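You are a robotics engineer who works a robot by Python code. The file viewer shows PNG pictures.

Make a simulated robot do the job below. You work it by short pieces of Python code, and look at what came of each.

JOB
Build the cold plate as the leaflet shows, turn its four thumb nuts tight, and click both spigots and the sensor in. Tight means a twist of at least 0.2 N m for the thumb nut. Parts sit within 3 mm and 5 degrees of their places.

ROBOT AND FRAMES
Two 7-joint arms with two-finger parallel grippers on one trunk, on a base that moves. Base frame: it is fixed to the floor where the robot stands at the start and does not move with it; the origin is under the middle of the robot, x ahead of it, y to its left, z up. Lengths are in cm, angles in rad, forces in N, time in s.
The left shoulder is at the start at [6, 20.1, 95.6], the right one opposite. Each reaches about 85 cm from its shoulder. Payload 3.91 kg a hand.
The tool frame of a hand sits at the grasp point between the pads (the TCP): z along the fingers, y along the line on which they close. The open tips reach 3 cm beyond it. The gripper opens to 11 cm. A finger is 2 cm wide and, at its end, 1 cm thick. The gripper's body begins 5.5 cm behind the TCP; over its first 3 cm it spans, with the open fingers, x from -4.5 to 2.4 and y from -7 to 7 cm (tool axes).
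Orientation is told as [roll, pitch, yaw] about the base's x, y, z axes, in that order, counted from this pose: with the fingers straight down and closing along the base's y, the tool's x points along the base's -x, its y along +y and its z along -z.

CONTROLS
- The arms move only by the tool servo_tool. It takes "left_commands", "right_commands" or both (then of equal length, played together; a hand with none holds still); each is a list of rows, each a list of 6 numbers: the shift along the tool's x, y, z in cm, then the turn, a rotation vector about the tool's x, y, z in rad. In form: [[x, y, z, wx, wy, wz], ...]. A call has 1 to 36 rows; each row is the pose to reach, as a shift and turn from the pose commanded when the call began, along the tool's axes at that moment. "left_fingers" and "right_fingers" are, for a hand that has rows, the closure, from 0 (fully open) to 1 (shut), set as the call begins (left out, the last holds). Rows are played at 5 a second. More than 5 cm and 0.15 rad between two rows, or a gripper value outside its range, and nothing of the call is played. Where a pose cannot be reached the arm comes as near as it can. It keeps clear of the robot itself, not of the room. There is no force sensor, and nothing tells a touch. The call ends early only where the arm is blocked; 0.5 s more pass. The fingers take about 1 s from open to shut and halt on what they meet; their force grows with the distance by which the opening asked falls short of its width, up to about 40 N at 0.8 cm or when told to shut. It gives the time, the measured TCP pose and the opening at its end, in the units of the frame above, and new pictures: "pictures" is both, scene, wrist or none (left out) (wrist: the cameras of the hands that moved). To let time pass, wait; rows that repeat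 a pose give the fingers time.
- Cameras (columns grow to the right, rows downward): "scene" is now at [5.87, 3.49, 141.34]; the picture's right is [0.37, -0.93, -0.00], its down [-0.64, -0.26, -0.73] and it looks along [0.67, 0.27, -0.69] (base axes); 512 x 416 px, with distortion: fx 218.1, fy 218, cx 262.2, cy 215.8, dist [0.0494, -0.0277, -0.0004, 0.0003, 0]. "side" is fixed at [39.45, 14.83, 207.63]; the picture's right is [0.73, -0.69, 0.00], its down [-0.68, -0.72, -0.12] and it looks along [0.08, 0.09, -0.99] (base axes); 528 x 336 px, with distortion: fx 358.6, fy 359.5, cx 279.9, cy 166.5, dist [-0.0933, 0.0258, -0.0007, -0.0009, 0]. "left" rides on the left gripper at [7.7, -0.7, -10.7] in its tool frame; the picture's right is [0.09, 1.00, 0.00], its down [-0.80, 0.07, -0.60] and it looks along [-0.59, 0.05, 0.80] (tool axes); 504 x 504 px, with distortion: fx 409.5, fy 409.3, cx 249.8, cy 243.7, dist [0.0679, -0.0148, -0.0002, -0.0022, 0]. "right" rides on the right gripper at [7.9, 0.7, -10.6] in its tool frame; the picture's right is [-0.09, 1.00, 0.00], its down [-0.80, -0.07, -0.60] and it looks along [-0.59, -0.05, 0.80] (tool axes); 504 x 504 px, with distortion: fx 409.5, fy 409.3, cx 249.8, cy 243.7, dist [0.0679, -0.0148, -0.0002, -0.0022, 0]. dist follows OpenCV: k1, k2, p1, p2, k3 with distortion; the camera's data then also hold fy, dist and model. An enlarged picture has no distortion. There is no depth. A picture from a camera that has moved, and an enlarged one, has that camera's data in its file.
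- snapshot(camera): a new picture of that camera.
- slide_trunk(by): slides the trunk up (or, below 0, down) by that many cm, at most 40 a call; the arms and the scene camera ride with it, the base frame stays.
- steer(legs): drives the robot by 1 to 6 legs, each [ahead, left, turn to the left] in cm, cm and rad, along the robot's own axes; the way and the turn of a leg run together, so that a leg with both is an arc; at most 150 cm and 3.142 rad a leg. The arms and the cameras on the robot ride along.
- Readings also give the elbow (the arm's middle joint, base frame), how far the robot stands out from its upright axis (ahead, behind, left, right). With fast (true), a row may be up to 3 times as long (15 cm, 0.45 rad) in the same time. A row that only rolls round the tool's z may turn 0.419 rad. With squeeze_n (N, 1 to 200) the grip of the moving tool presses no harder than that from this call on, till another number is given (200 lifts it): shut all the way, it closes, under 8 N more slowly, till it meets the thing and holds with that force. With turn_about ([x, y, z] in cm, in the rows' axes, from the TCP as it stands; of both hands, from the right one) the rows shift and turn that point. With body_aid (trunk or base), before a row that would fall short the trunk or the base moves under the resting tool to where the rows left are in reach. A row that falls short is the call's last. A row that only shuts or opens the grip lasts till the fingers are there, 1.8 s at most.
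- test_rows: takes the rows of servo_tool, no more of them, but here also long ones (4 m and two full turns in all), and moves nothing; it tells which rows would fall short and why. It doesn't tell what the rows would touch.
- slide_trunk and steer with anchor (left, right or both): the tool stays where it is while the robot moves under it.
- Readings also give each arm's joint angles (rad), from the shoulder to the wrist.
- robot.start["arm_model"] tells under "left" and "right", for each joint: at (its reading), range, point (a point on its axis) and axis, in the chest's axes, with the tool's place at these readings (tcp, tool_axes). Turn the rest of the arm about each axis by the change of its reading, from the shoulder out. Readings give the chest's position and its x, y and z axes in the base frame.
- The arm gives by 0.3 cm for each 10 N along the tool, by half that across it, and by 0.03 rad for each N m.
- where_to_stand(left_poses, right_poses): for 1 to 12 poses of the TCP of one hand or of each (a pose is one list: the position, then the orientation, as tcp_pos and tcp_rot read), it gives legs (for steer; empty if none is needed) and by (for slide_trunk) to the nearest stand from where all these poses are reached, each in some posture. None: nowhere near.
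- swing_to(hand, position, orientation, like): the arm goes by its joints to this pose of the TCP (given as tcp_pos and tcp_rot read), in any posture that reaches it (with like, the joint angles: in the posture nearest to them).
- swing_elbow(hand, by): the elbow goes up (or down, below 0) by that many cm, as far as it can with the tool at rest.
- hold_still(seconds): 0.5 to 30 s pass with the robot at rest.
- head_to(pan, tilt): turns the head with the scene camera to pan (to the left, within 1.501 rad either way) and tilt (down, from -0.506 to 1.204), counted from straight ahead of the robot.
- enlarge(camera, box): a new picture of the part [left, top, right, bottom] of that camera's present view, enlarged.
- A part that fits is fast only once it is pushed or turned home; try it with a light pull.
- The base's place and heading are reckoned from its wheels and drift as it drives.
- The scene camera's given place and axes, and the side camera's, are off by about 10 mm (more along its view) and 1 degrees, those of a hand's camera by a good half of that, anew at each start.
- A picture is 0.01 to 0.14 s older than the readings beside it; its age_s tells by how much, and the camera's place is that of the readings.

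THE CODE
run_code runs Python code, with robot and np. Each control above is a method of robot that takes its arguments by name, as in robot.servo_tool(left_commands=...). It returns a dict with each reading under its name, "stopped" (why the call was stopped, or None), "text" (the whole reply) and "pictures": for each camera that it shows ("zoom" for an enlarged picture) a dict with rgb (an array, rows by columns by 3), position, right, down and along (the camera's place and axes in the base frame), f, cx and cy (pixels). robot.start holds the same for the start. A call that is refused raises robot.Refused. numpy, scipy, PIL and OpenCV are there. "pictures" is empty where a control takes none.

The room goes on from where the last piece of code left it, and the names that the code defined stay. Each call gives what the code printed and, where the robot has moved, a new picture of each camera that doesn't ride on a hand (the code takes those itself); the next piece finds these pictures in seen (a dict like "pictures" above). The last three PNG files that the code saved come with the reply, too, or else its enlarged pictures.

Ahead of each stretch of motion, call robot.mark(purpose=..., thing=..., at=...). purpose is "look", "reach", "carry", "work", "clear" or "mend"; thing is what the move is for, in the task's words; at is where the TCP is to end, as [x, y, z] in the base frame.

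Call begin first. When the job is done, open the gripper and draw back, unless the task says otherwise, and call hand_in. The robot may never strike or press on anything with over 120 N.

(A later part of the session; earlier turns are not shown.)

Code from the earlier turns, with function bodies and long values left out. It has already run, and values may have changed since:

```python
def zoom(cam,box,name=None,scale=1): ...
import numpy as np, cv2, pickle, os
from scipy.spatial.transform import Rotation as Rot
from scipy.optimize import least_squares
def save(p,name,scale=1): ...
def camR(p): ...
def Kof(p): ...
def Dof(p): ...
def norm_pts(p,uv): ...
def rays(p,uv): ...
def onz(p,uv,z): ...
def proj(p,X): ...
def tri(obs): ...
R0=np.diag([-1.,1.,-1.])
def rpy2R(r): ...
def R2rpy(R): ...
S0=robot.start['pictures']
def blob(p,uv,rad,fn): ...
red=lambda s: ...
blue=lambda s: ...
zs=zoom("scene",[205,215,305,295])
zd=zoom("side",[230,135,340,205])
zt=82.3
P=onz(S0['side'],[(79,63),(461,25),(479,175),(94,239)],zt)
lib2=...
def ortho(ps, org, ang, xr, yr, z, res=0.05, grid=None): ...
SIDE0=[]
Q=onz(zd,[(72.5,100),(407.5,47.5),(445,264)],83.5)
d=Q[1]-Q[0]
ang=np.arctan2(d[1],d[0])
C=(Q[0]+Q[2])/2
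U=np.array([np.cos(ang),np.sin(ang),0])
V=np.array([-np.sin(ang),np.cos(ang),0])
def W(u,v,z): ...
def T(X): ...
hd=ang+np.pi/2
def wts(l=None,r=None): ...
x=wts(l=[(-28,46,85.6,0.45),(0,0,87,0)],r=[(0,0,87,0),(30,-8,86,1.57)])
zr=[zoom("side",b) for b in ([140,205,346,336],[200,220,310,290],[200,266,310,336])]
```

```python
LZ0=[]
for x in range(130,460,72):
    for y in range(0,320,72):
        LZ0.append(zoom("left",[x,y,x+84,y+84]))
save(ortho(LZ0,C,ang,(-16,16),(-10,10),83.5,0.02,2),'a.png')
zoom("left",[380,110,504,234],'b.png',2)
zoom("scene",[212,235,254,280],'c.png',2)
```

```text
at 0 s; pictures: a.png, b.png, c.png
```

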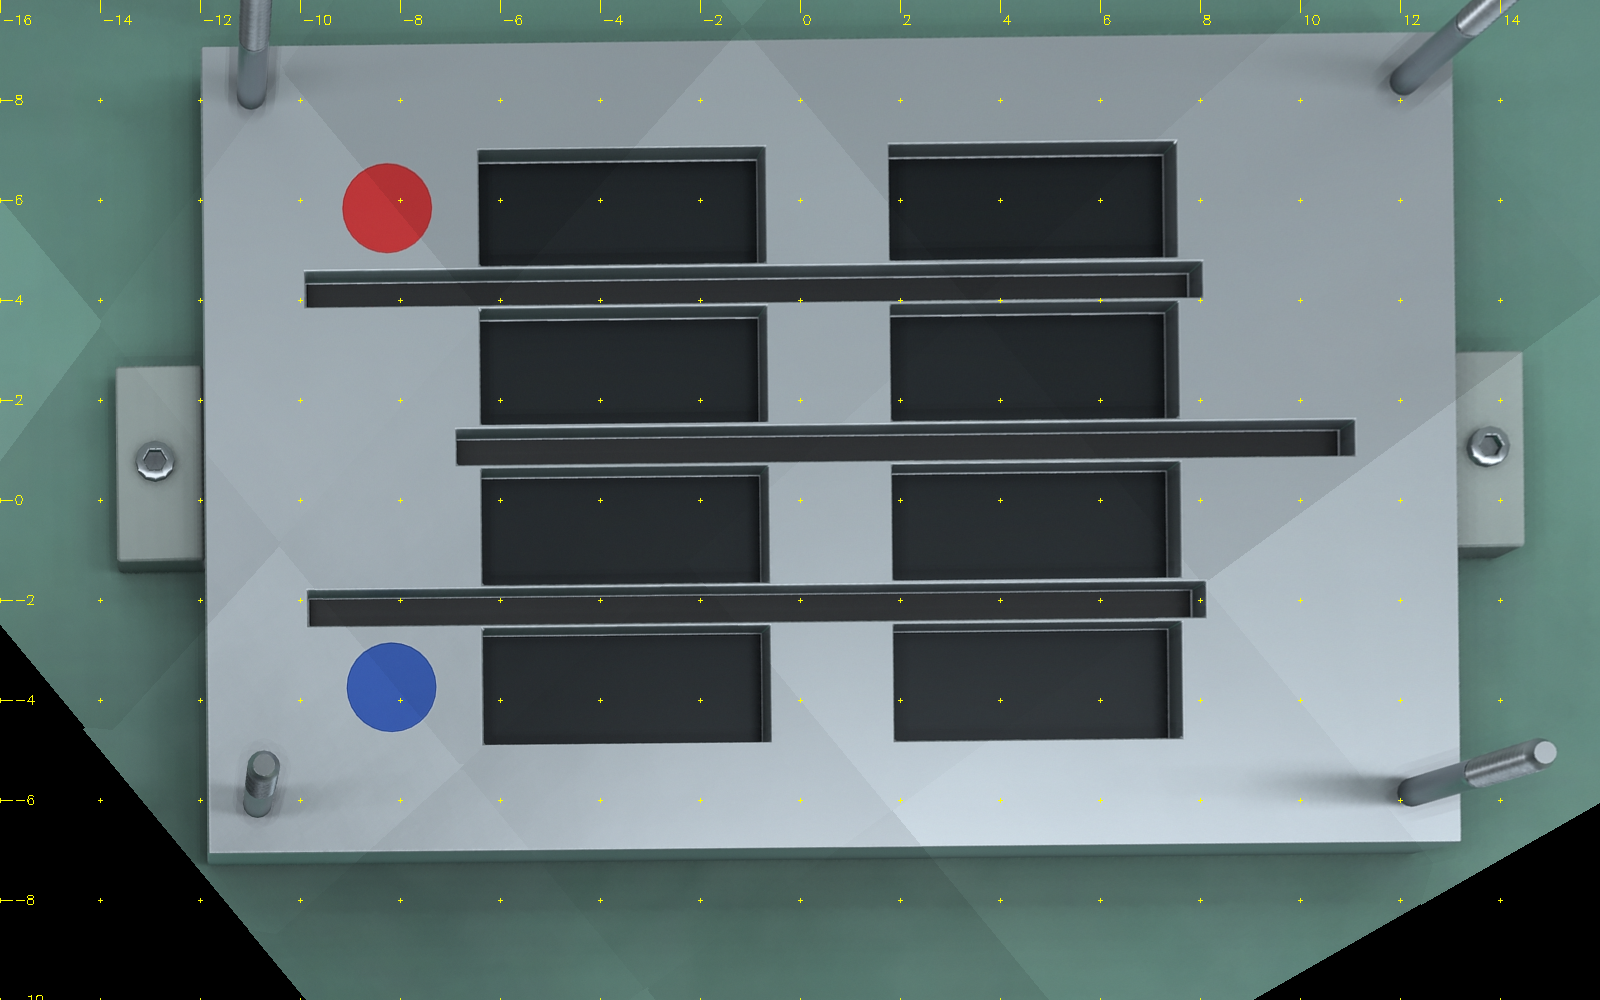

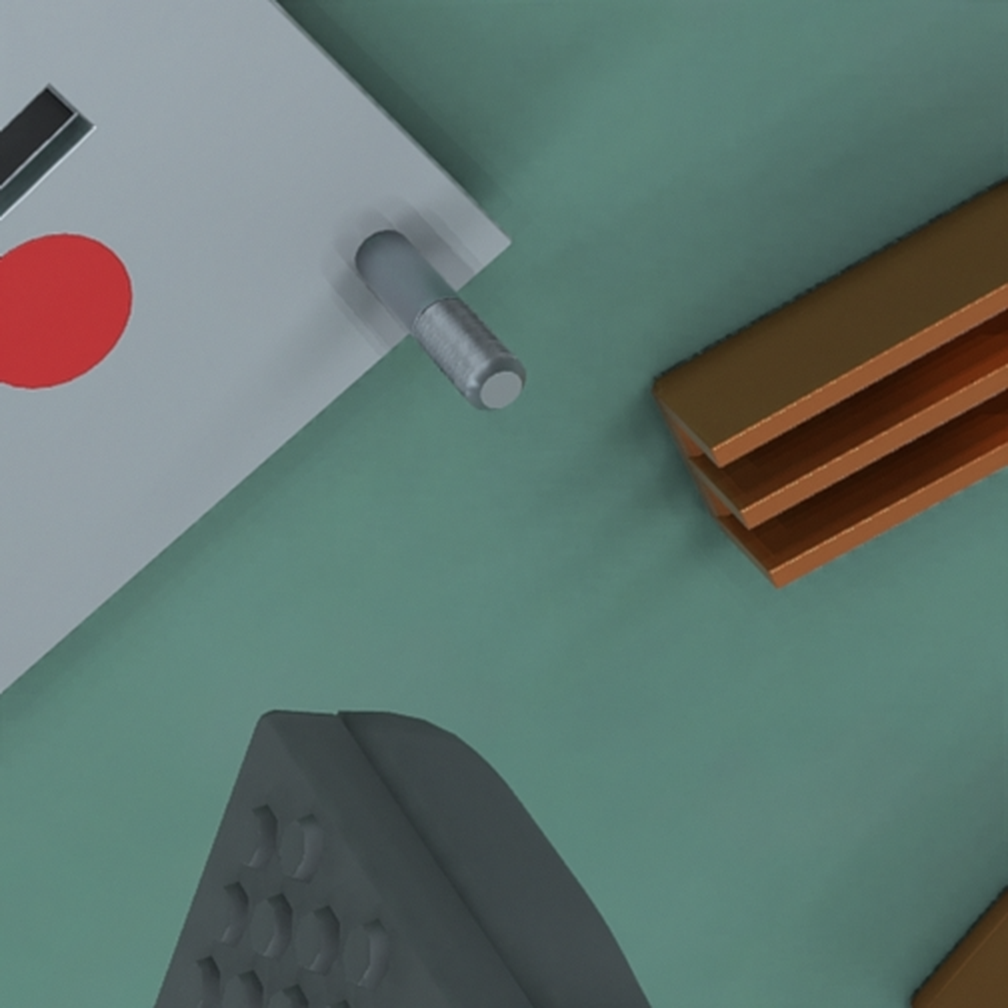

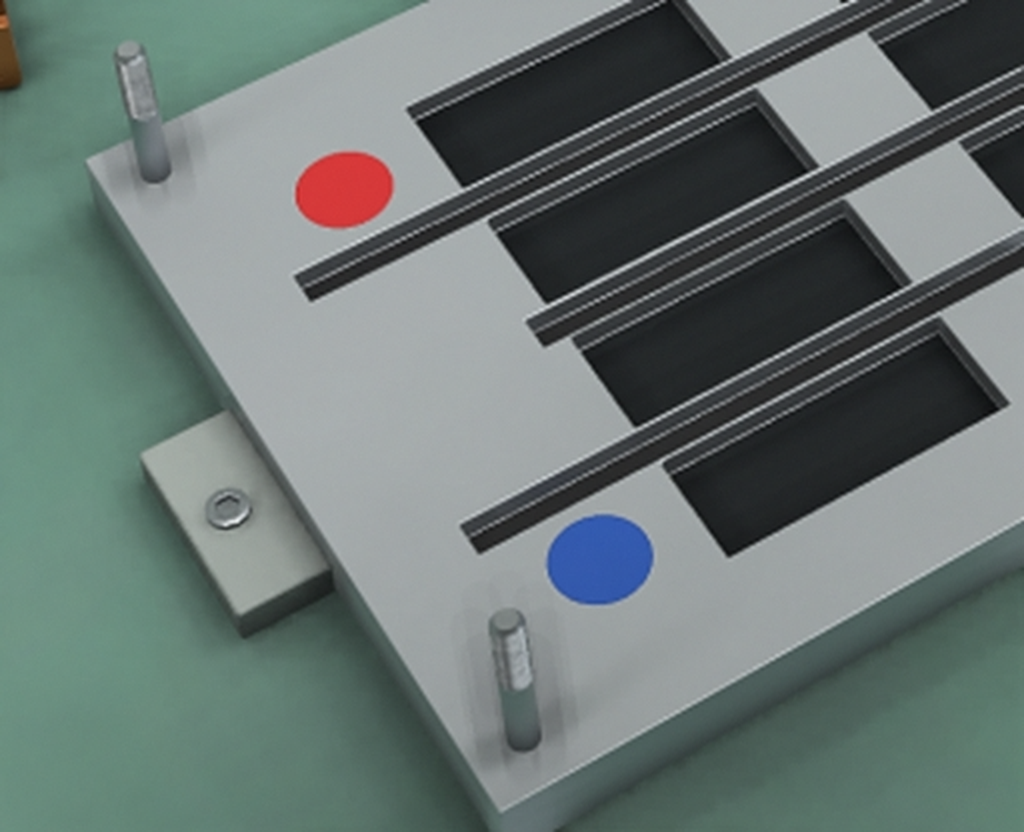

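```python
import time
lib3=r'''
from scipy.ndimage import map_coordinates, gaussian_filter1d
def rv(v): return Rot.from_rotvec(v).as_matrix()
def Rz(a): c,s=np.cos(a),np.sin(a); return np.array([[c,-s,0],[s,c,0],[0,0,1.]])
def H(R=np.eye(3),t=(0,0,0)):
    M=np.eye(4);M[:3,:3]=R;M[:3,3]=t;return M
def H6(x): return H(rv(x[3:6]),x[:3])
def to6(M): return np.r_[M[:3,3],Rot.from_matrix(M[:3,:3]).as_rotvec()]
def Hz(x,y,z,a): return H(Rz(a),(x,y,z))
inv=np.linalg.inv
def ap(M,X): return np.array(X,float)@M[:3,:3].T+M[:3,3]
def camH(p): return H(camR(p),p['position'])
def yawof(M): return np.arctan2(M[1,0],M[0,0])
def wrap(a,p=2*np.pi): return (a+p/2)%p-p/2
CH={'lum':lambda c:c.mean(-1),
    'red':lambda c:(c[...,0]-c[...,1]),
    'blue':lambda c:(c[...,2]-c[...,0]),
    'bg':lambda c:(c[...,2]-c[...,1])*255/(c.sum(-1)+30),
    'rg':lambda c:(c[...,0]-c[...,1])*255/(c.sum(-1)+30),
    'rb':lambda c:(c[...,0]-c[...,2])*255/(c.sum(-1)+30),
    'grn':lambda c:(c[...,1]-0.5*c[...,0]-0.5*c[...,2])*400/(c.sum(-1)+30),
    'g':lambda c:c[...,1],'r':lambda c:c[...,0],'b':lambda c:c[...,2]}
class Mod:
    # edge samples: point, tangent, normal (towards the side where the channel is lower; pol 0 = either)
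    def __init__(s): s.P=[];s.T=[];s.N=[];s.ch=[];s.pol=[];s.tag=[]
    def seg(s,a,b,n,ch='lum',k=8,tag='',pol=1,m=0.08):
        a=np.array(a,float);b=np.array(b,float);t=(b-a)/np.linalg.norm(b-a)
        for f in np.linspace(m,1-m,k):
            s.P.append(a+f*(b-a));s.T.append(t);s.N.append(n);s.ch.append(ch);s.tag.append(tag);s.pol.append(pol)
        return s
    def rect(s,cx,cy,L,Wd,z,sgn,ch='lum',k=(8,4),tag='',pol=1,sides='NSEW'):
        x0,x1,y0,y1=cx-L/2,cx+L/2,cy-Wd/2,cy+Wd/2
        if 'N' in sides:s.seg((x0,y1,z),(x1,y1,z),(0,sgn,0),ch,k[0],tag+'N',pol,0.5/k[0])
        if 'S' in sides:s.seg((x0,y0,z),(x1,y0,z),(0,-sgn,0),ch,k[0],tag+'S',pol,0.5/k[0])
        if 'E' in sides:s.seg((x1,y0,z),(x1,y1,z),(sgn,0,0),ch,k[1],tag+'E',pol,max(0.5/k[1],0.2 if Wd<1 else 0))
        if 'W' in sides:s.seg((x0,y0,z),(x0,y1,z),(-sgn,0,0),ch,k[1],tag+'W',pol,max(0.5/k[1],0.2 if Wd<1 else 0))
        return s
    def circ(s,cx,cy,z,r,sgn,ch='lum',k=16,tag='',pol=1):
        for a in np.arange(k)*2*np.pi/k:
            c,n=np.cos(a),np.sin(a)
            s.P.append((cx+r*c,cy+r*n,z));s.T.append((-n,c,0));s.N.append((sgn*c,sgn*n,0));s.ch.append(ch);s.tag.append(tag);s.pol.append(pol)
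        return s
    def done(s):
        s.P=np.array(s.P,float);s.T=np.array(s.T,float);s.N=np.array(s.N,float);s.tag=np.array(s.tag);s.pol=np.array(s.pol);return s
def measure(tiles,M,mod,win,thr=12,use=None,hw=2.5):
    # M: object -> camera. win: search half width in cm. returns idx, normalised image points
    Pc=ap(M,mod.P);Tc=mod.T@M[:3,:3].T;Nc=mod.N@M[:3,:3].T
    n0=Pc[:,:2]/Pc[:,2:]
    def d2(D): return (D[:,:2]-n0*D[:,2:])/Pc[:,2:]
    t2=d2(Tc);t2/=np.linalg.norm(t2,axis=1,keepdims=True)+1e-12
    n2=np.c_[-t2[:,1],t2[:,0]];n2*=np.where((n2*d2(Nc)).sum(1)>=0,1,-1)[:,None]
    marg=[];UV=[]
    for p in tiles:
        uv=n0*p['f']+[p['cx'],p['cy']];h,w=p['rgb'].shape[:2]
        marg.append(np.minimum(np.minimum(uv[:,0],w-1-uv[:,0]),np.minimum(uv[:,1],h-1-uv[:,1])));UV.append(uv)
    marg=np.array(marg);fs=np.array([p['f'] for p in tiles])
    bi=np.where(marg>12,np.minimum(marg,30)*1e4+fs[:,None]+marg*1e-2,marg).argmax(0)
    idx=[];out=[]
    for i in range(len(Pc)):
        if use is not None and not use[i]: continue
        j=bi[i];p=tiles[j]
        if marg[j,i]<6 or Pc[i,2]<=0: continue
        w=max(2.0,win*p['f']/Pc[i,2]);e=int(3*hw)+1
        s=np.arange(-np.ceil(w)-e,np.ceil(w)+e+0.01,0.5)
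        g=UV[j][i]+s[:,None,None]*n2[i]+np.arange(-3,3.1,1.5)[None,:,None]*t2[i]
        g=g.astype(np.float32)
        c=cv2.remap(p['rgb'],g[...,0],g[...,1],cv2.INTER_LINEAR,borderMode=cv2.BORDER_REPLICATE).astype(float).mean(1)
        f=CH[mod.ch[i]](c)
        sg=hw/2.5*1.4
        d=-gaussian_filter1d(f,sg*2,order=1,mode='nearest')*2*sg*2.5
        d=np.abs(d) if mod.pol[i]==0 else d*mod.pol[i]
        ok=np.abs(s)<=w
        k=np.where(ok,d,-1e9).argmax()
        if d[k]<thr or d[k]<d[k-1] or d[k]<d[k+1]: continue
        o=s[k]+0.5*0.5*(d[k-1]-d[k+1])/(d[k-1]-2*d[k]+d[k+1]-1e-12)
        idx.append(i);out.append(n0[i]+o*n2[i]/p['f'])
    return np.array(idx,int),np.array(out).reshape(-1,2)
def eres(M,mod,ms):
    # distance (cm at the object) of measured points from the projected edges
    idx,m=ms
    Pc=ap(M,mod.P[idx]);Tc=mod.T[idx]@M[:3,:3].T
    n0=Pc[:,:2]/Pc[:,2:];t2=Tc[:,:2]-n0*Tc[:,2:];t2/=np.linalg.norm(t2,axis=1,keepdims=True)+1e-12
    d=m-n0
    return (-t2[:,1]*d[:,0]+t2[:,0]*d[:,1])*Pc[:,2]
def mosaic(tiles,f=None,box=None,maxw=1400):
    if box is None:
        b=np.array([[-p['cx']/p['f'],-p['cy']/p['f'],(p['rgb'].shape[1]-p['cx'])/p['f'],(p['rgb'].shape[0]-p['cy'])/p['f']] for p in tiles])
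        box=[b[:,0].min(),b[:,1].min(),b[:,2].max(),b[:,3].max()]
    if f is None: f=maxw/max(box[2]-box[0],1.3*(box[3]-box[1]))
    w,h=int((box[2]-box[0])*f),int((box[3]-box[1])*f)
    X,Y=np.meshgrid(np.arange(w)/f+box[0],np.arange(h)/f+box[1])
    out=np.zeros((h,w,3),np.uint8);best=np.zeros((h,w))
    for p in tiles:
        u=(X*p['f']+p['cx']).astype(np.float32);v=(Y*p['f']+p['cy']).astype(np.float32);hh,ww=p['rgb'].shape[:2]
        m=np.minimum(np.minimum(u,ww-1-u),np.minimum(v,hh-1-v));k=m>best
        if k.any(): out[k]=cv2.remap(p['rgb'],u,v,cv2.INTER_CUBIC)[k];best[k]=m[k]
    return dict(rgb=out,f=f,cx=-box[0]*f,cy=-box[1]*f,position=tiles[0]['position'],right=tiles[0]['right'],down=tiles[0]['down'],along=tiles[0]['along'])
def show(tiles,items,name,box=None,maxw=1300,pad=0.05):
    # items: (M, mod, ms or None)
    if isinstance(box,str):
        Pc=ap(items[0][0],items[0][1].P);n=Pc[:,:2]/Pc[:,2:]
        box=[max(n[:,0].min()-pad,-.8),max(n[:,1].min()-pad,-.8),min(n[:,0].max()+pad,.8),min(n[:,1].max()+pad,.8)]
    mo=mosaic(tiles,box=box,maxw=maxw);im=mo['rgb'].copy()
    for M,mod,ms in items:
        Pc=ap(M,mod.P);uv=Pc[:,:2]/Pc[:,2:]*mo['f']+[mo['cx'],mo['cy']]
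        col=[(255,255,0)]*len(uv)
        if ms is not None and len(ms[0]):
            r=eres(M,mod,ms)
            for i,e in zip(ms[0],r): col[i]=(0,255,0) if abs(e)<0.02 else (255,0,255)
        for q,c in zip(uv,col):
            if np.abs(q).max()<1e4: cv2.circle(im,(int(q[0]*16),int(q[1]*16)),24,c,-1,cv2.LINE_AA,4)
    if name: save(im,name)
    return mo
PD=dict(L=25.,Wd=16.15,pc=4.11,pl=5.74,pw=2.32,pitch=3.2,sl=17.94,sw=0.72,so=1.5,dx=-9.0,dy=4.8,dr=0.9)
def plate_mod(D=None):
    D=D or PD;m=Mod()
    m.rect(0,0,D['L'],D['Wd'],0,1,'lum',(30,20),'out')
    for i in range(4):
        for j,sx in enumerate((-1,1)): m.rect(sx*D['pc'],(1.5-i)*D['pitch'],D['pl'],D['pw'],0,-1,'lum',(8,5),'p%d%d'%(i,j))
    for i,sx in enumerate((-1,1,-1)): m.rect(sx*D['so'],(1-i)*D['pitch'],D['sl'],D['sw'],0,-1,'lum',(24,3),'s%d'%i)
    m.circ(D['dx'],D['dy'],0,D['dr'],1,'red',20,'red');m.circ(D['dx'],-D['dy'],0,D['dr'],1,'blue',20,'blue')
    return m.done()
def fitpose(tiles,M,mod,wins,thr=12,use=None,prior=(10,1.),fs=0.01):
    M0=M.copy();x=np.zeros(6)
    for w in wins:
        ms=measure(tiles,M0@H6(x),mod,w,thr,use)
        x=least_squares(lambda x:np.r_[eres(M0@H6(x),mod,ms),x[:3]/prior[0]*fs,x[3:]/prior[1]*fs],x,loss='cauchy',f_scale=max(fs,w/6)).x
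    r=eres(M0@H6(x),mod,ms)
    return M0@H6(x),ms,r
'''
open('lib.py','a').write(lib3); exec(lib3)
pm=plate_mod()
Pw=Hz(*W(0.62,1.14,83.5),ang+0.0105)
M=inv(camH(LZ0[0]))@Pw
t0=time.time(); M,ms,rr=fitpose(LZ0,M,pm,[0.15,0.06,0.04]); print(time.time()-t0,len(rr),np.median(abs(rr)))
keys=[k for k in PD if k!='pitch']
def f(x):
    D=dict(PD); D.update(zip(keys,x[6:])); return eres(M@H6(x[:6]),plate_mod(D),ms)
s=least_squares(f,np.r_[np.zeros(6),[PD[k] for k in keys]],loss='cauchy',f_scale=0.005)
print(dict(zip(keys,s.x[6:].round(3))),np.median(abs(s.fun)))
M=M@H6(s.x[:6]); PD.update(zip(keys,s.x[6:])); pm=plate_mod()
print(to6(camH(LZ0[0])@M))
show(LZ0,[(M,pm,ms)],'a.png')
ML0=M
```

```text
0.29305315017700195 474 0.004866469173260706
{'L': np.float64(24.974), 'Wd': np.float64(16.165), 'pc': np.float64(4.103), 'pl': np.float64(5.753), 'pw': np.float64(2.338), 'sl': np.float64(17.935), 'sw': np.float64(0.724), 'so': np.float64(1.5), 'dx': np.float64(-8.887), 'dy': np.float64(4.804), 'dr': np.float64(0.886)} 0.002365204736307181
[50.475 23.898 83.489 -0.004 -0.004 -0.593]
at 0 s; pictures: a.png
```

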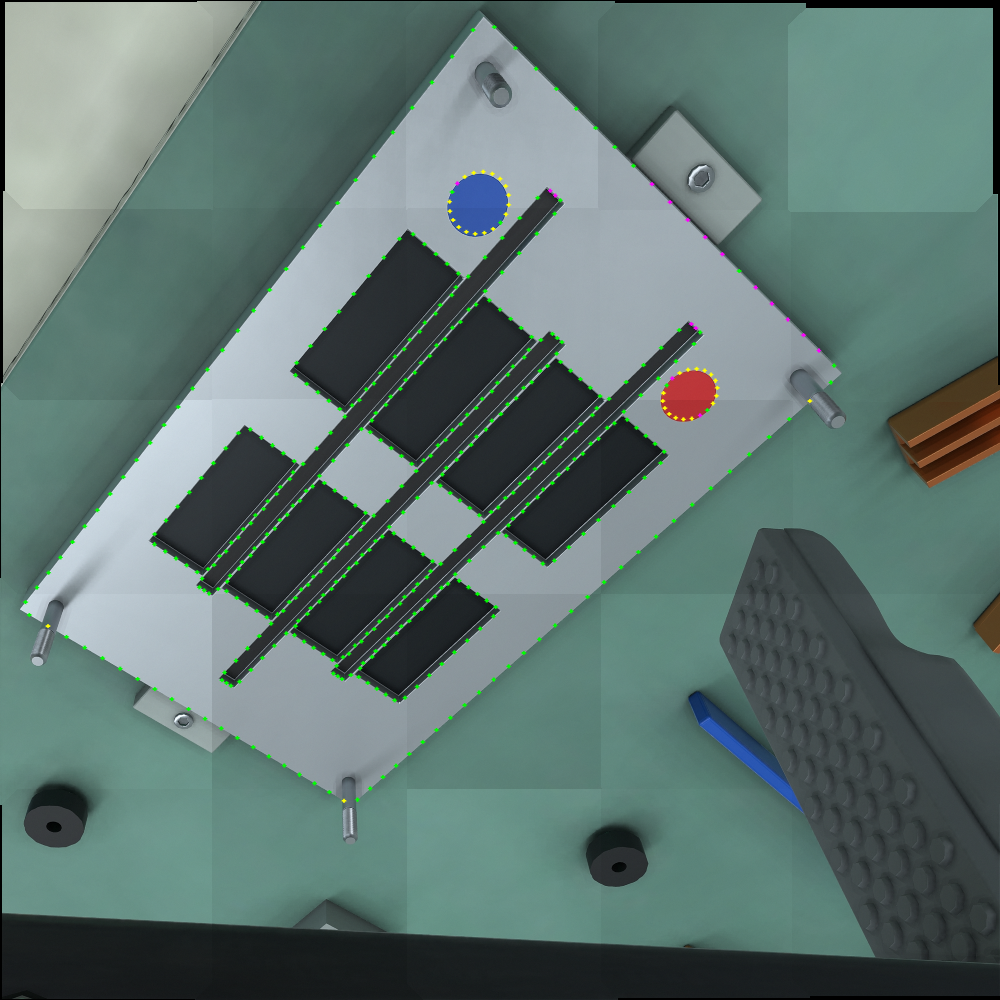

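```python
M,ms,rr=fitpose(LZ0,ML0,pm,[0.06,0.04])
s=least_squares(f,np.r_[np.zeros(6),[PD[k] for k in keys]],loss='cauchy',f_scale=0.005)
ML0=M@H6(s.x[:6]); PD.update(zip(keys,s.x[6:])); pm=plate_mod(); print({k:round(float(v),3) for k,v in PD.items()})
SC0=[]
for x in range(85,400,42):
    for y in range(155,335,34):
        SC0.append(zoom("scene",[x,y,x+48,y+39]))
Pw=camH(LZ0[0])@ML0
def initpose(tile,uvs,pts,M0):
    n=norm_pts(tile,uvs)
    def g(x):
        Pc=ap(M0@H6(x),pts); return np.r_[(Pc[:,:2]/Pc[:,2:]-n).ravel()*1000,x[3:]*30]
    return M0@H6(least_squares(g,np.zeros(6)).x)
a,b=PD['L']/2,PD['Wd']/2
Msc=initpose(zs,[(26,150.5),(140,329),(467.5,147),(96.5,158),(167.5,260)],[(-a,b,0),(-a,-b,0),(a,-b,0),(PD['dx'],4.8,0),(PD['dx'],-4.8,0)],inv(camH(SC0[0]))@Pw)
Msc,ms1,r1=fitpose(SC0,Msc,pm,[0.15,0.08,0.06]); print(len(r1),np.median(abs(r1)),to6(camH(SC0[0])@Msc))
Msd=initpose(zd,[(72.5,100),(407.5,47.5),(445,264),(127.8,135.7)],[(-a,b,0),(a,b,0),(a,-b,0),(PD['dx'],4.8,0)],inv(camH(SIDE0[0]))@Pw)
Msd,ms2,r2=fitpose(SIDE0,Msd,pm,[0.2,0.12,0.1]); print(len(r2),np.median(abs(r2)),to6(camH(SIDE0[0])@Msd))
print(inv(Msd)[:3,3],ap(inv(Pw),SIDE0[0]['position']))
def posed(tiles,M):
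    # copies of the tiles with the camera pose given in the object frame (M: object->camera)
    Hc=inv(M);return [dict(p,position=Hc[:3,3],right=Hc[:3,0],down=Hc[:3,1],along=Hc[:3,2]) for p in tiles]
o1=ortho(posed(LZ0,ML0),(0,0),0,(-20,-8),(4,18),-1.2,0.02,1)
o2=ortho(posed(SC0,Msc),(0,0),0,(-20,-8),(4,18),-1.2,0.02,1)
o3=ortho(posed(SIDE0,Msd),(0,0),0,(-20,-8),(4,18),-1.2,0.02,1)
save(np.hstack([o1,o2,o3]),'a.png')
```

```text
{'L': 24.975, 'Wd': 16.165, 'pc': 4.103, 'pl': 5.753, 'pw': 2.338, 'pitch': 3.2, 'sl': 17.936, 'sw': 0.724, 'so': 1.5, 'dx': -8.827, 'dy': 4.805, 'dr': 0.89}
503 0.012923670512355176 [49.337 24.231 82.906  0.007  0.008 -0.597]
404 0.010093787896826804 [49.34  23.34  83.282  0.007  0.005 -0.6  ]
[ -4.137 -12.018 124.383] [ -3.429 -14.026 124.122]
at 0 s; pictures: a.png
```

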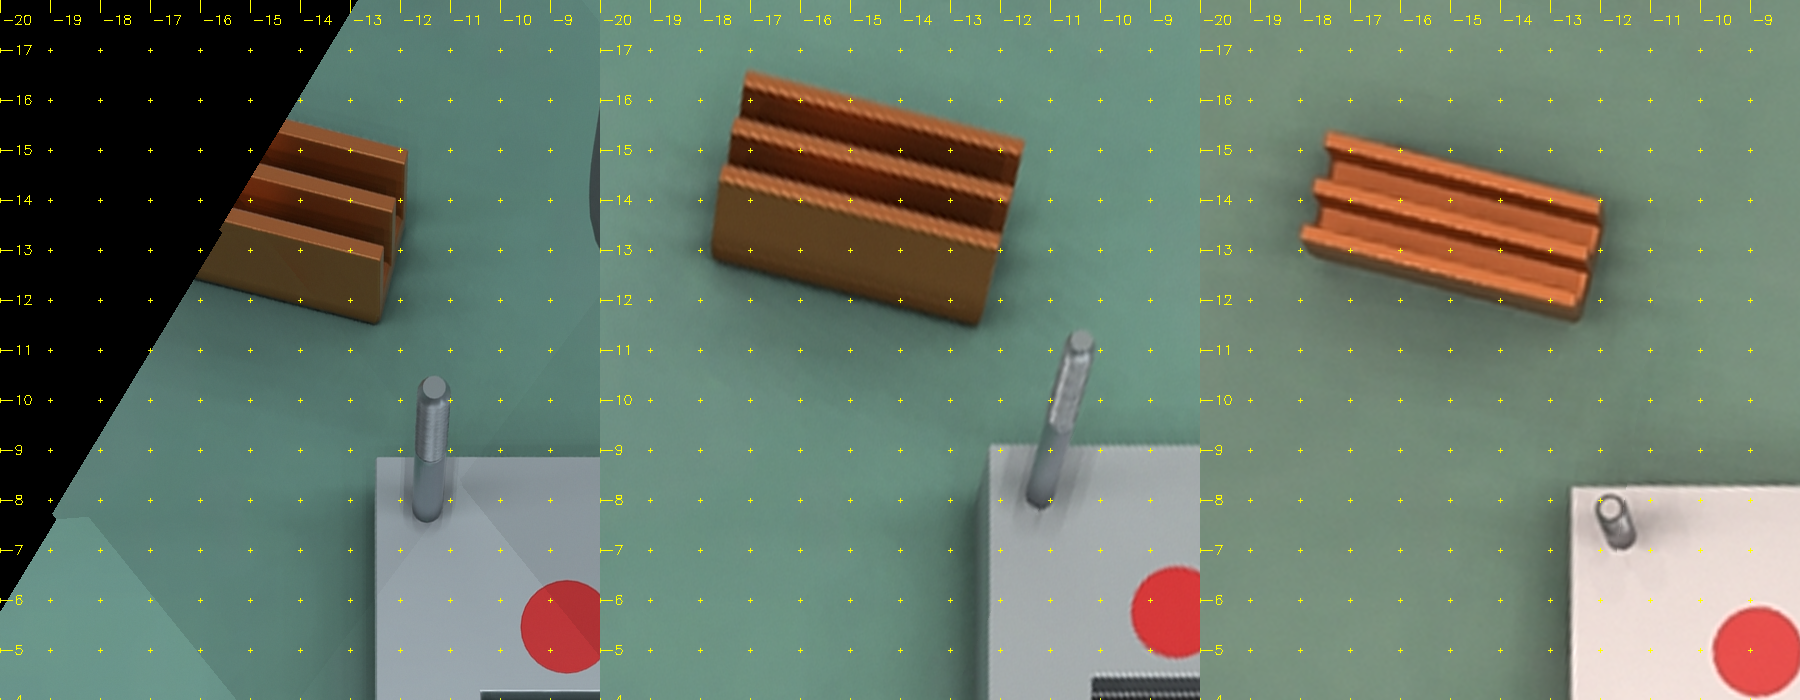

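```python
def tri_pts(L):
    A=np.zeros((3,3));b=np.zeros(3);Q=[]
    for o,p in L:
        d=np.array(p,float)-o;d/=np.linalg.norm(d);Mx=np.eye(3)-np.outer(d,d);A+=Mx;b+=Mx@o;Q.append((Mx,o))
    X=np.linalg.solve(A,b);return X,np.array([np.linalg.norm(Mx@(X-o)) for Mx,o in Q])
cs=[inv(m)[:3,3] for m in (ML0,Msc,Msd)]
def t3(*px): return tri_pts([(c,(-20+(p[0]-600*i)*0.02,18-p[1]*0.02,-1.2)) for i,(c,p) in enumerate(zip(cs,px))])
print('stud top',t3((434,387),(1081,341),(1611,508)))
print('fin bottom',t3((380,325),(978,327),(1578,322)))
print('fin top',t3((382,259),(999,251),(1585,280)), t3((408,151),(1025,141),(1602,201)))
o2=ortho(posed(SC0,Msc),(0,0),0,(-33,-5),(33,55),-1.2,0.03,2)
o3=ortho(posed(SIDE0,Msd),(0,0),0,(-33,-5),(33,55),-1.2,0.03,2)
save(np.hstack([o2,o3]),'a.png')
o1=ortho(posed(LZ0,ML0),(0,0),0,(17,29),(-10,4),-1.2,0.02,1)
o2=ortho(posed(SC0,Msc),(0,0),0,(17,29),(-10,4),-1.2,0.02,1)
o3=ortho(posed(SIDE0,Msd),(0,0),0,(17,29),(-10,4),-1.2,0.02,1)
save(np.hstack([o1,o2,o3]),'b.png')
```

```text
stud top (array([-11.503,   7.11 ,   3.421]), array([0.006, 0.003, 0.004]))
fin bottom (array([-12.42 ,  11.578,  -1.318]), array([0.022, 0.012, 0.028]))
fin top (array([-12.272,  12.217,  -0.367]), array([0.099, 0.072, 0.034])) (array([-11.868,  13.644,   0.43 ]), array([0.017, 0.009, 0.01 ]))
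at 0 s; pictures: a.png, b.png
```

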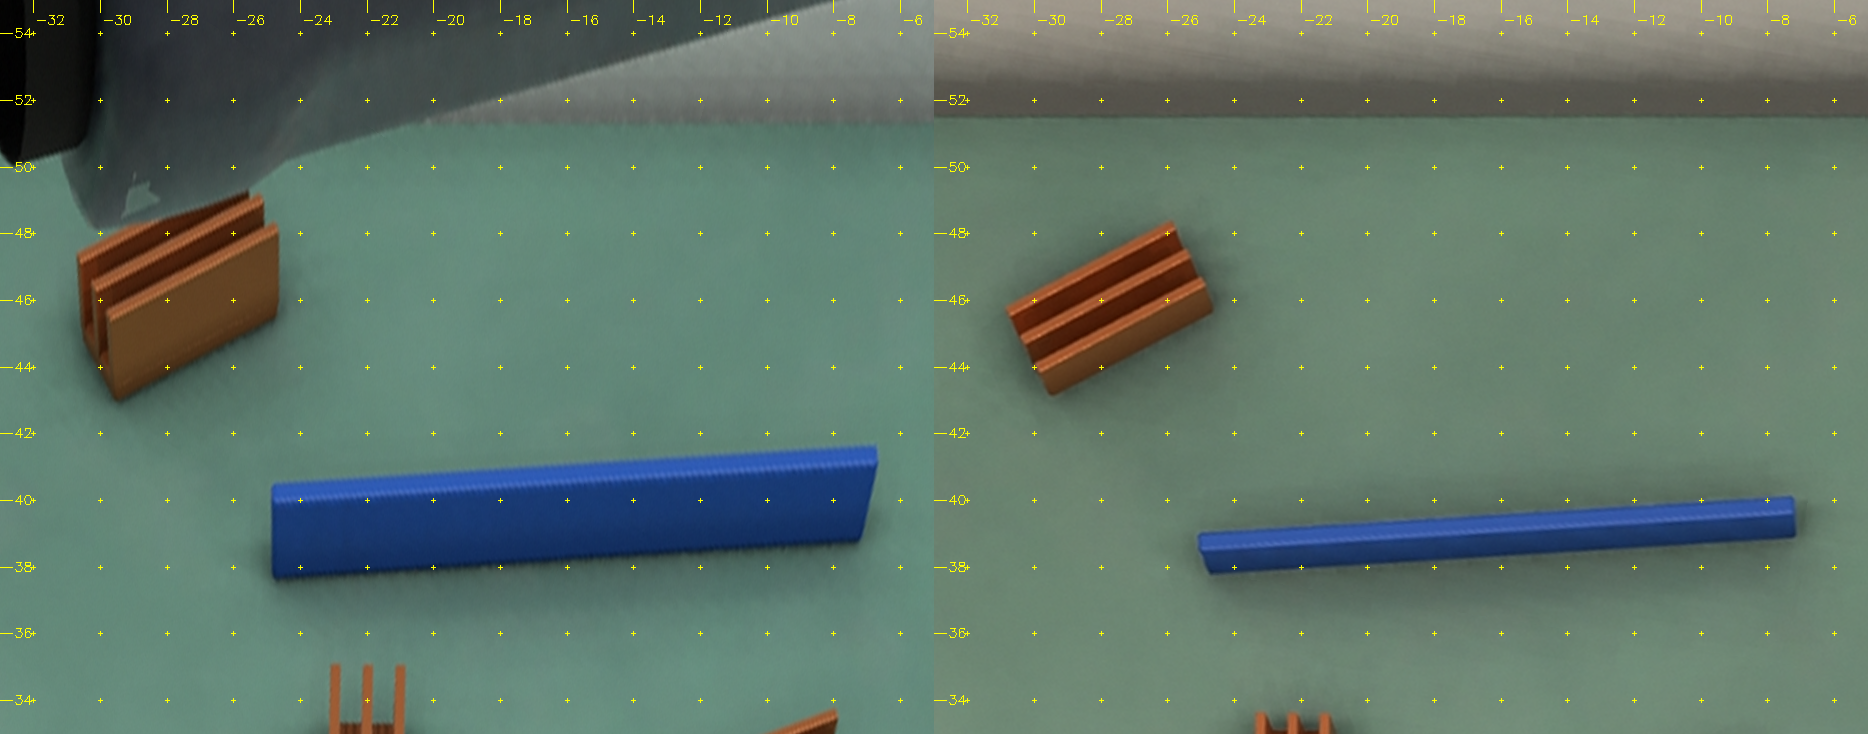

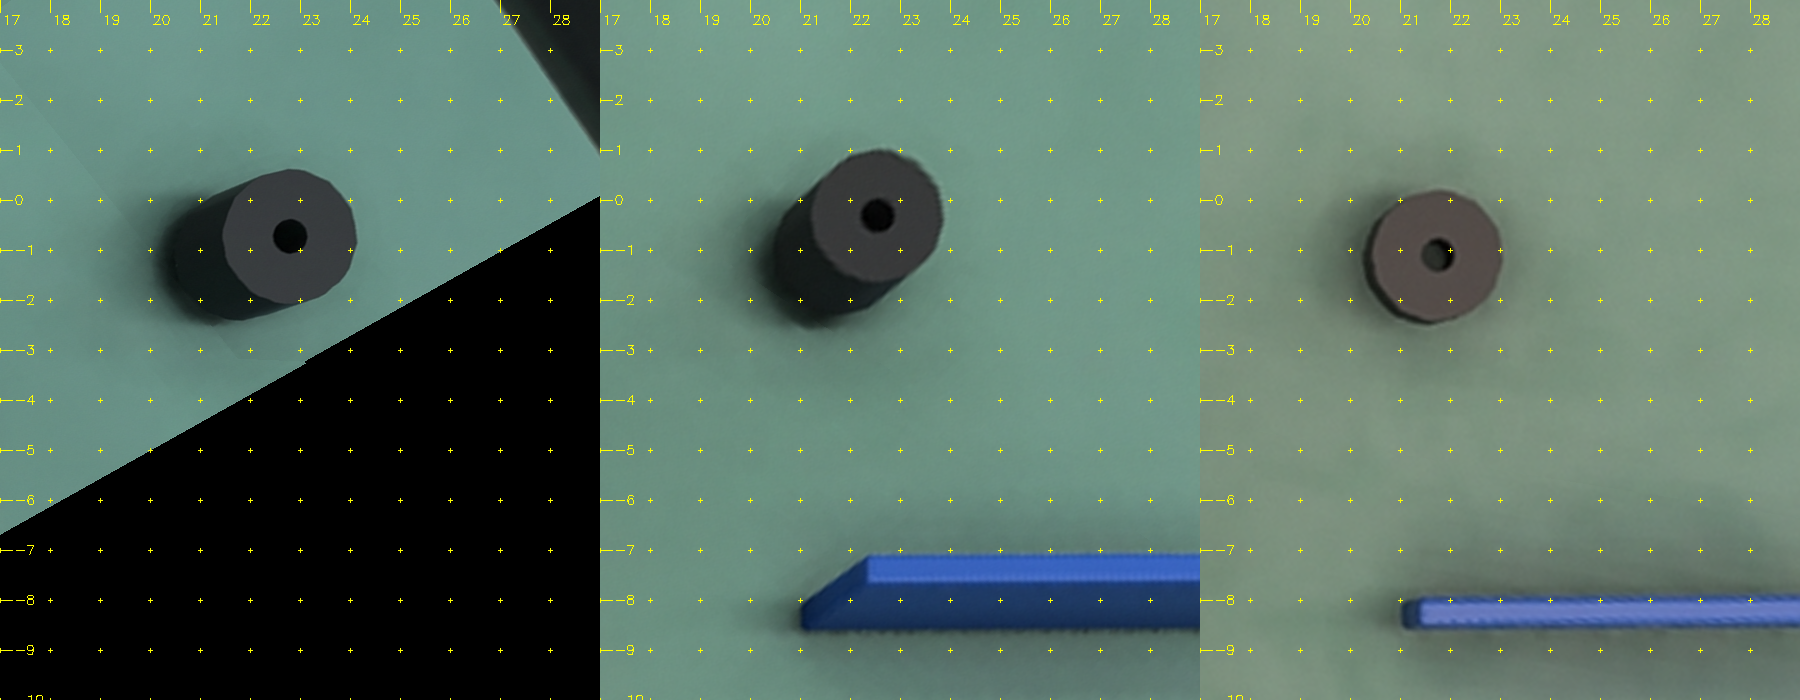

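```python
lib4=r'''
def box_edges(m,c,lo,hi,sil,crease,k=(16,3,3),tag='',silpol=1,skip=()):
    lo=np.array(lo,float);hi=np.array(hi,float);E=np.eye(3)
    for ax in range(3):
        a,b=[i for i in range(3) if i!=ax]
        for sa in (-1,1):
            for sb in (-1,1):
                p=np.zeros(3);p[a]=hi[a] if sa>0 else lo[a];p[b]=hi[b] if sb>0 else lo[b]
                va=(c[a]-p[a])*sa>0;vb=(c[b]-p[b])*sb>0
                if not(va or vb): continue
                A=p.copy();B=p.copy();A[ax]=lo[ax];B[ax]=hi[ax]
                nm='xyz'[ax]+':'+'xyz'[a]+'+-'[sa<0]+'xyz'[b]+'+-'[sb<0]
                if any(s_ in nm for s_ in skip): continue
                mm=0.25 if k[ax]<=3 else 0.5/k[ax]
                if va and vb:
                    if crease: m.seg(A,B,sa*E[a]-sb*E[b],crease,k[ax],tag+nm,0,mm)
                elif sil: m.seg(A,B,sa*E[a]+sb*E[b],sil,k[ax],tag+nm,silpol,mm)
    return m
BD=dict(L=17.8,t=0.6,h=1.7)
def bar_mod(c,D=None):
    D=D or BD
    return box_edges(Mod(),c,(-D['L']/2,-D['t']/2,0),(D['L']/2,D['t']/2,D['h']),'blue','b',(40,3,4)).done()
FD=dict(L=5.6,w=2.2,h=1.7,rt=0.3)
def fin_mod(c,D=None):
    D=D or FD;m=Mod();L,w,h,rt=D['L'],D['w'],D['h'],D['rt']
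    for i,y in enumerate((-(w-rt)/2,0,(w-rt)/2)):
        m.rect(0,y,L,rt,h,1,'r',(12,2),'r%d'%i)
    if abs(c[1])>w/2+0.5:
        s=np.sign(c[1]); m.seg((-L/2,s*w/2,0),(L/2,s*w/2,0),(0,s,-1),'rg',10,'bot')
    if abs(c[0])>L/2+0.5:
        s=np.sign(c[0]); m.seg((s*L/2,-w/2,0),(s*L/2,w/2,0),(s,0,-1),'rg',5,'bote')
    return m.done()
def fitobj(views,modf,x0,wins,Hf=None,thr=12,usef=None,fs=0.01,prior=None,dims=None,D=None):
    # views: (tiles, M frame->camera); object pose Hf(x) in that frame
    Hf=Hf or (lambda x:Hz(*x)); x=np.array(x0,float);n=len(x);x00=x.copy()
    D=dict(D) if D else None; dims=dims or []
    x=np.r_[x,[D[k] for k in dims]]
    def DD(x):
        if not D: return None
        d=dict(D);d.update(zip(dims,x[n:]));return d
    for w in wins:
        cs=[inv(M@Hf(x[:n]))[:3,3] for t,M in views]
        mods=[modf(c,DD(x)) for c in cs]
        mss=[measure(t,M@Hf(x[:n]),m,w,thr,usef(M@Hf(x[:n]),m) if usef else None) for (t,M),m in zip(views,mods)]
        def g(x):
            mm=[modf(c,DD(x)) for c in cs] if dims else mods
            r=[eres(M@Hf(x[:n]),m,ms) for (t,M),m,ms in zip(views,mm,mss)]
            if prior is not None: r.append((x[:n]-x00)/np.array(prior)*fs)
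            return np.concatenate(r)
        s=least_squares(g,x,loss='cauchy',f_scale=max(fs,w/6));x=s.x
    mods=[modf(c,DD(x)) for c in cs]
    return dict(x=x[:n],H=Hf(x[:n]),D=DD(x),items=[(M@Hf(x[:n]),m,ms) for (t,M),m,ms in zip(views,mods,mss)],n=[len(ms[0]) for ms in mss],tot=[len(m.P) for m in mods],med=float(np.median(abs(s.fun))))
'''
open('lib.py','a').write(lib4); exec(lib4)
SIDE0+= [zoom("side",[120,185,208,241])]
VW=[(SC0,Msc),(SIDE0,Msd)]
parts={}
for nm,x0 in dict(A=(-16.0,38.6,-1.3,0.06),B=(0.25,24.7,-1.3,1.52),C=(29.9,-8.25,-1.3,0.005)).items():
    q=fitobj(VW,bar_mod,x0,[0.3,0.2,0.12,0.08],dims=['L','t','h'],D=BD); parts[nm]=q['x']; print(nm,q['x'],{k:round(v,3) for k,v in q['D'].items()},q['n'],q['med'])
for nm,x0 in dict(F1=(-27.6,45.4,-1.3,0.46),F2=(-22.0,30.4,-1.3,1.57),F3=(-10.7,29.8,-1.3,0.36),F4=(-12.4,21.95,-1.3,0.33),F5=(-14.85,13.3,-1.3,-0.245),F6=(11.1,30.9,-1.3,1.64),F7=(-49.3,-3.9,-1.3,0.35),F8=(56.1,-8.5,-1.3,0.05)).items():
    if nm in('F7','F8'): q=fitobj(VW[1:],fin_mod,x0,[0.4,0.2,0.12,0.08],prior=(9,9,0.01,9))
    else: q=fitobj(VW,fin_mod,x0,[0.35,0.2,0.12,0.08],dims=['L','w','h','rt'],D=FD)
    parts[nm]=q['x']; print(nm,q['x'],q['D'] and {k:round(v,3) for k,v in q['D'].items()},q['n'],q['med'])
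zoom("side",[20,20,130,110],'a.png',2)
zoom("side",[430,0,528,70],'b.png',2)
```

```text
A [-15.994  38.663  -1.296   0.062] {'L': np.float64(17.703), 't': np.float64(0.552), 'h': np.float64(1.637)} [138, 134] 0.005348275688242164
B [ 0.274 24.642 -1.32   1.516] {'L': np.float64(17.635), 't': np.float64(0.543), 'h': np.float64(1.672)} [56, 138] 0.005816557068184792
C [29.984 -8.209 -1.312  0.006] {'L': np.float64(17.743), 't': np.float64(0.54), 'h': np.float64(1.668)} [137, 140] 0.005108495018523689
F1 [-27.574  45.379  -1.28    0.484] {'L': np.float64(5.561), 'w': np.float64(2.205), 'h': np.float64(1.659), 'rt': np.float64(0.327)} [86, 99] 0.005275511794929179
F2 [-22.095  30.316  -1.36    1.55 ] {'L': np.float64(5.565), 'w': np.float64(2.191), 'h': np.float64(1.641), 'rt': np.float64(0.297)} [89, 99] 0.004807584211899819
F3 [-10.629  29.743  -1.263   0.366] {'L': np.float64(5.566), 'w': np.float64(2.209), 'h': np.float64(1.65), 'rt': np.float64(0.324)} [99, 99] 0.004333584796424279
F4 [-12.37   21.849  -1.262   0.332] {'L': np.float64(5.565), 'w': np.float64(2.202), 'h': np.float64(1.657), 'rt': np.float64(0.312)} [99, 94] 0.006090519072274218
F5 [-14.85   13.285  -1.25   -0.247] {'L': np.float64(5.573), 'w': np.float64(2.194), 'h': np.float64(1.669), 'rt': np.float64(0.29)} [99, 95] 0.009360435034481637
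F6 [11.104 30.94  -1.371  1.681] {'L': np.float64(5.553), 'w': np.float64(2.202), 'h': np.float64(1.601), 'rt': np.float64(0.303)} [3, 97] 0.003069272464191212
F7 [-49.363  -3.914  -1.303   0.355] None [79] 0.006704689727573967
F8 [56.402 -8.592 -1.301  0.071] None [51] 0.007513660870885706
at 0 s; pictures: a.png, b.png
```

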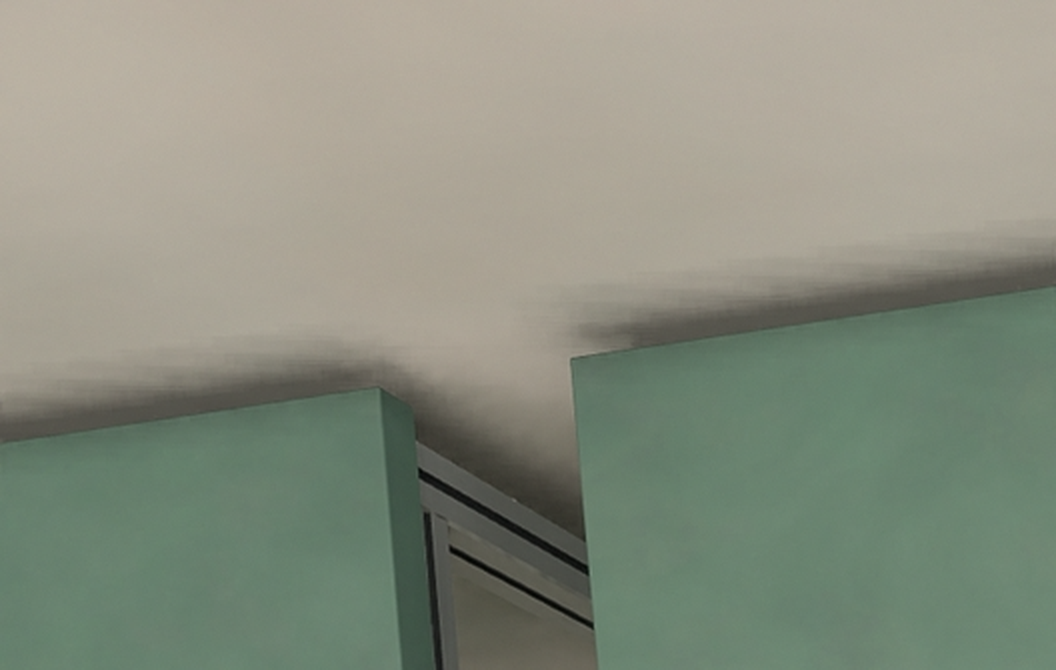

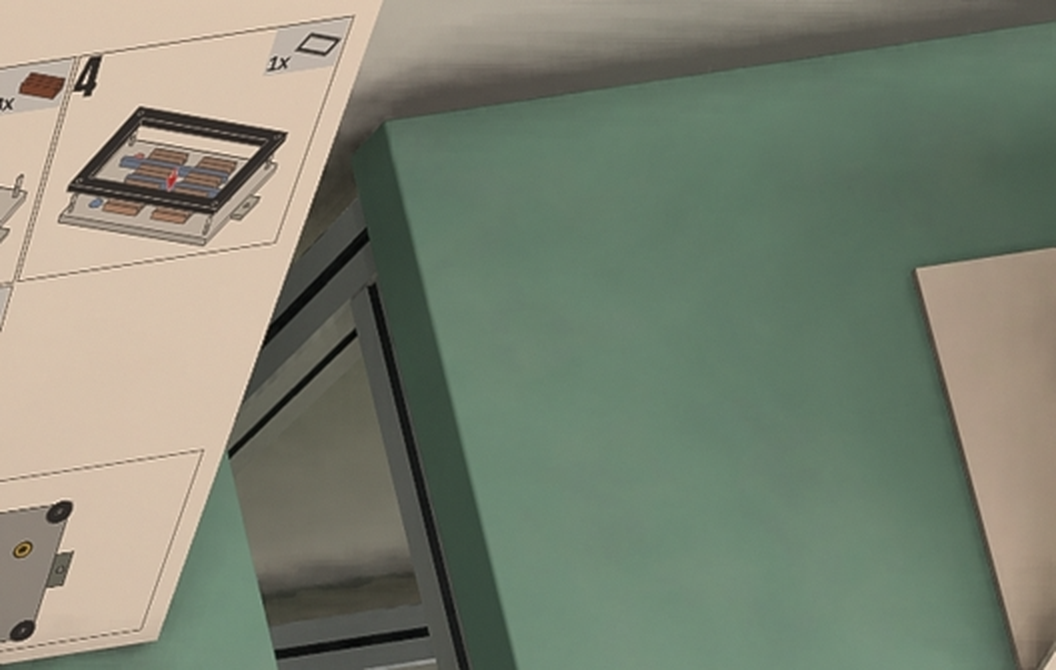

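```python
p=zoom("side",[430,0,528,70]); pp=posed([p],Msd)[0]
print(onz(pp,[(150,306),(200,301)],-83.4), onz(pp,[(150,294),(200,288)],-83.4+8))
lib5=r'''
def fk(hand,q,full=False):
    am=robot.start['arm_model'][hand];M=np.eye(4);pts=[]
    for i in range(7):
        a=np.array(am['axis'][i]);a=a/np.linalg.norm(a);p=np.array(am['point'][i])
        pts.append((ap(M,p),M[:3,:3]@a))
        R=rv(a*(q[i]-am['at'][i]));M=M@H(R,p-R@p)
    Tt=M@H(np.array(am['tool_axes']).T,am['tcp'])
    return (Tt,pts) if full else Tt
def ik(hand,Tt,q0,wq=0.02):
    am=robot.start['arm_model'][hand];rg=np.array(am['range']);q0=np.clip(q0,rg[:,0]+1e-3,rg[:,1]-1e-3)
    def g(q):
        M=fk(hand,q);return np.r_[M[:3,3]-Tt[:3,3],20*Rot.from_matrix(M[:3,:3]@Tt[:3,:3].T).as_rotvec(),wq*(q-q0)]
    s=least_squares(g,q0,bounds=(rg[:,0],rg[:,1]));return s.x,np.linalg.norm(s.fun[:6])
def toolP(u,v,z,a,tilt=0.):
    # tool pose in the plate frame, fingers down; a = direction of the tool's y axis less pi (a=0: camera on the robot's side, closing along u)
    return H(Rz(a+np.pi/2)@R0@rv([0,tilt,0]),(u,v,z))
'''
open('lib.py','a').write(lib5); exec(lib5)
def chestP(u,v,hdg,trunk): return Hz(u,v,95.55+trunk-83.4,np.pi/2+hdg)
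def chk(ch,hand,*a):
    q,e=ik(hand,inv(ch)@toolP(*a),robot.start['arm_model'][hand]['at'],0.1); Tt,pts=fk(hand,q,True)
    print(hand,np.round(a,2),q.round(2),'err %.2f'%e,'dist %.1f'%np.linalg.norm(pts[5][0]-pts[1][0]))
ch=chestP(-28,-23,-0.17,19)
chk(ch,'left',-27.6,45.4,2.0,0.484); chk(ch,'left',-27.6,45.4,10,0.484)
for a in (0.06+np.pi/2,0.06-np.pi/2): chk(ch,'right',-16,38.7,2.0,a)
ch=chestP(10,-35,0,8)
for a in (np.pi/2,-np.pi/2):
    chk(ch,'right',-1.5,3.2,3,a); chk(ch,'right',30,-8.2,2,a)
chk(ch,'right',0.3,24.6,2,-0.05);chk(ch,'right',58.3,26,2,-0.5);chk(ch,'right',58.3,26,2,0)
chk(ch,'left',-22,30.3,2,1.55);chk(ch,'left',-11.5,-7.1,5,0);chk(ch,'right',11.5,-7.1,5,0);chk(ch,'left',-4.1,-4.8,3,0)
```

```text
[[120.545  58.126 -83.4  ]
 [127.682  57.748 -83.4  ]] [[116.113  57.083 -75.4  ]
 [123.014  56.858 -75.4  ]]
left [-27.6   45.4    2.     0.48] [-0.1   1.5  -0.05  0.52 -0.32  1.18  0.88] err 0.00 dist 62.9
left [-27.6   45.4   10.     0.48] [-0.15  1.35 -0.05  0.58 -0.31  1.27  0.89] err 0.00 dist 62.3
right [-16.    38.7    2.     1.63] [-0.16  1.47  0.26  0.74 -0.68  1.12 -1.24] err 0.00 dist 60.6
right [-16.    38.7    2.    -1.51] [-0.31  1.46 -0.16  0.74 -0.21  1.05  1.74] err 0.00 dist 60.6
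right [-1.5   3.2   3.    1.57] [-0.49  1.03  0.39  1.6  -0.74  0.97 -0.27] err 0.00 dist 45.4
right [30.   -8.2   2.    1.57] [ 0.16  0.35  0.23  2.49 -0.95  0.53 -0.64] err 0.00 dist 21.1
right [-1.5   3.2   3.   -1.57] [-1.02  1.03 -0.38  1.6   0.11  0.81  2.27] err 0.00 dist 45.4
right [30.   -8.2   2.   -1.57] [-0.8   0.49 -0.85  2.49  0.04  0.32  1.53] err 0.00 dist 21.1
right [ 0.3  24.6   2.   -0.05] [-0.47  1.39  0.07  0.66 -0.39  1.29  0.69] err 0.00 dist 61.5
right [58.3 26.   2.  -0.5] [ 0.44  1.08  0.02  0.62 -0.35  1.3   0.14] err 0.00 dist 61.9
right [58.3 26.   2.   0. ] [ 0.46  1.08  0.08  0.62 -0.4   1.31 -0.35] err 0.00 dist 61.9
left [-22.    30.3    2.     1.55] [ 0.1   1.12 -0.2   0.74 -0.18  1.23  1.42] err 0.00 dist 60.6
left [-11.5  -7.1   5.    0. ] [-0.11  0.22 -0.09  2.43 -0.62  0.59  0.56] err 0.00 dist 22.7
right [11.5 -7.1  5.   0. ] [-0.69  0.59  0.03  2.21 -0.48  0.63  1.15] err 0.00 dist 29.3
left [-4.1 -4.8  3.   0. ] [-0.36  0.45 -0.1   2.35 -0.61  0.52  0.83] err 0.00 dist 25.3
at 0 s; pictures: 128_zoom.png
```

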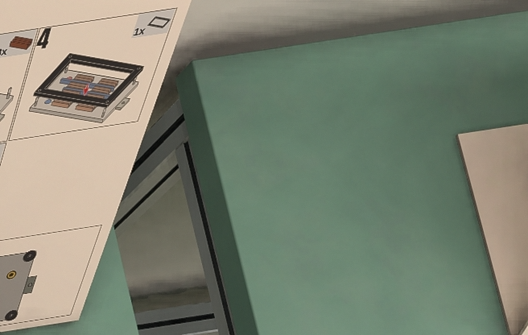

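```python
lib6=r'''
def toolH(rd,hand): return H(rpy2R(rd[hand+'_tcp_rot']),rd[hand+'_tcp_pos'])
def tiles(cam,size=180,box=(0,0,504,345)):
    nx=int(np.ceil((box[2]-box[0]-size)/(size*0.92)))+1;ny=int(np.ceil((box[3]-box[1]-size)/(size*0.92)))+1
    out=[]
    for x in np.linspace(box[0],box[2]-size,max(nx,1)):
        for y in np.linspace(box[1],box[3]-size,max(ny,1)):
            out.append(robot.enlarge(camera=cam,box=[int(x),int(y),int(x)+size,int(y)+size])['pictures']['zoom'])
    return out
'''
open('lib.py','a').write(lib6); exec(lib6)
t0=time.time(); FT0={h:tiles(h,126,(0,120,504,362)) for h in ('left','right')}; print(time.time()-t0,len(FT0['left']))
for h in ('left','right'):
    X=inv(toolH(robot.start,h))@camH(FT0[h][0]); print(X)
save(mosaic(FT0['right'],maxw=1700),'a.png'); save(mosaic(FT0['left'],maxw=1700),'b.png')
```

```text
25.78099799156189 15
[[  0.086  -0.8    -0.594   7.753]
 [  0.996   0.07    0.051  -0.805]
 [  0.     -0.596   0.803 -10.535]
 [  0.      0.      0.      1.   ]]
[[ -0.086  -0.801  -0.592   7.872]
 [  0.996  -0.07   -0.05    0.602]
 [ -0.002  -0.594   0.804 -10.614]
 [  0.      0.      0.      1.   ]]
at 0 s; pictures: a.png, b.png
```

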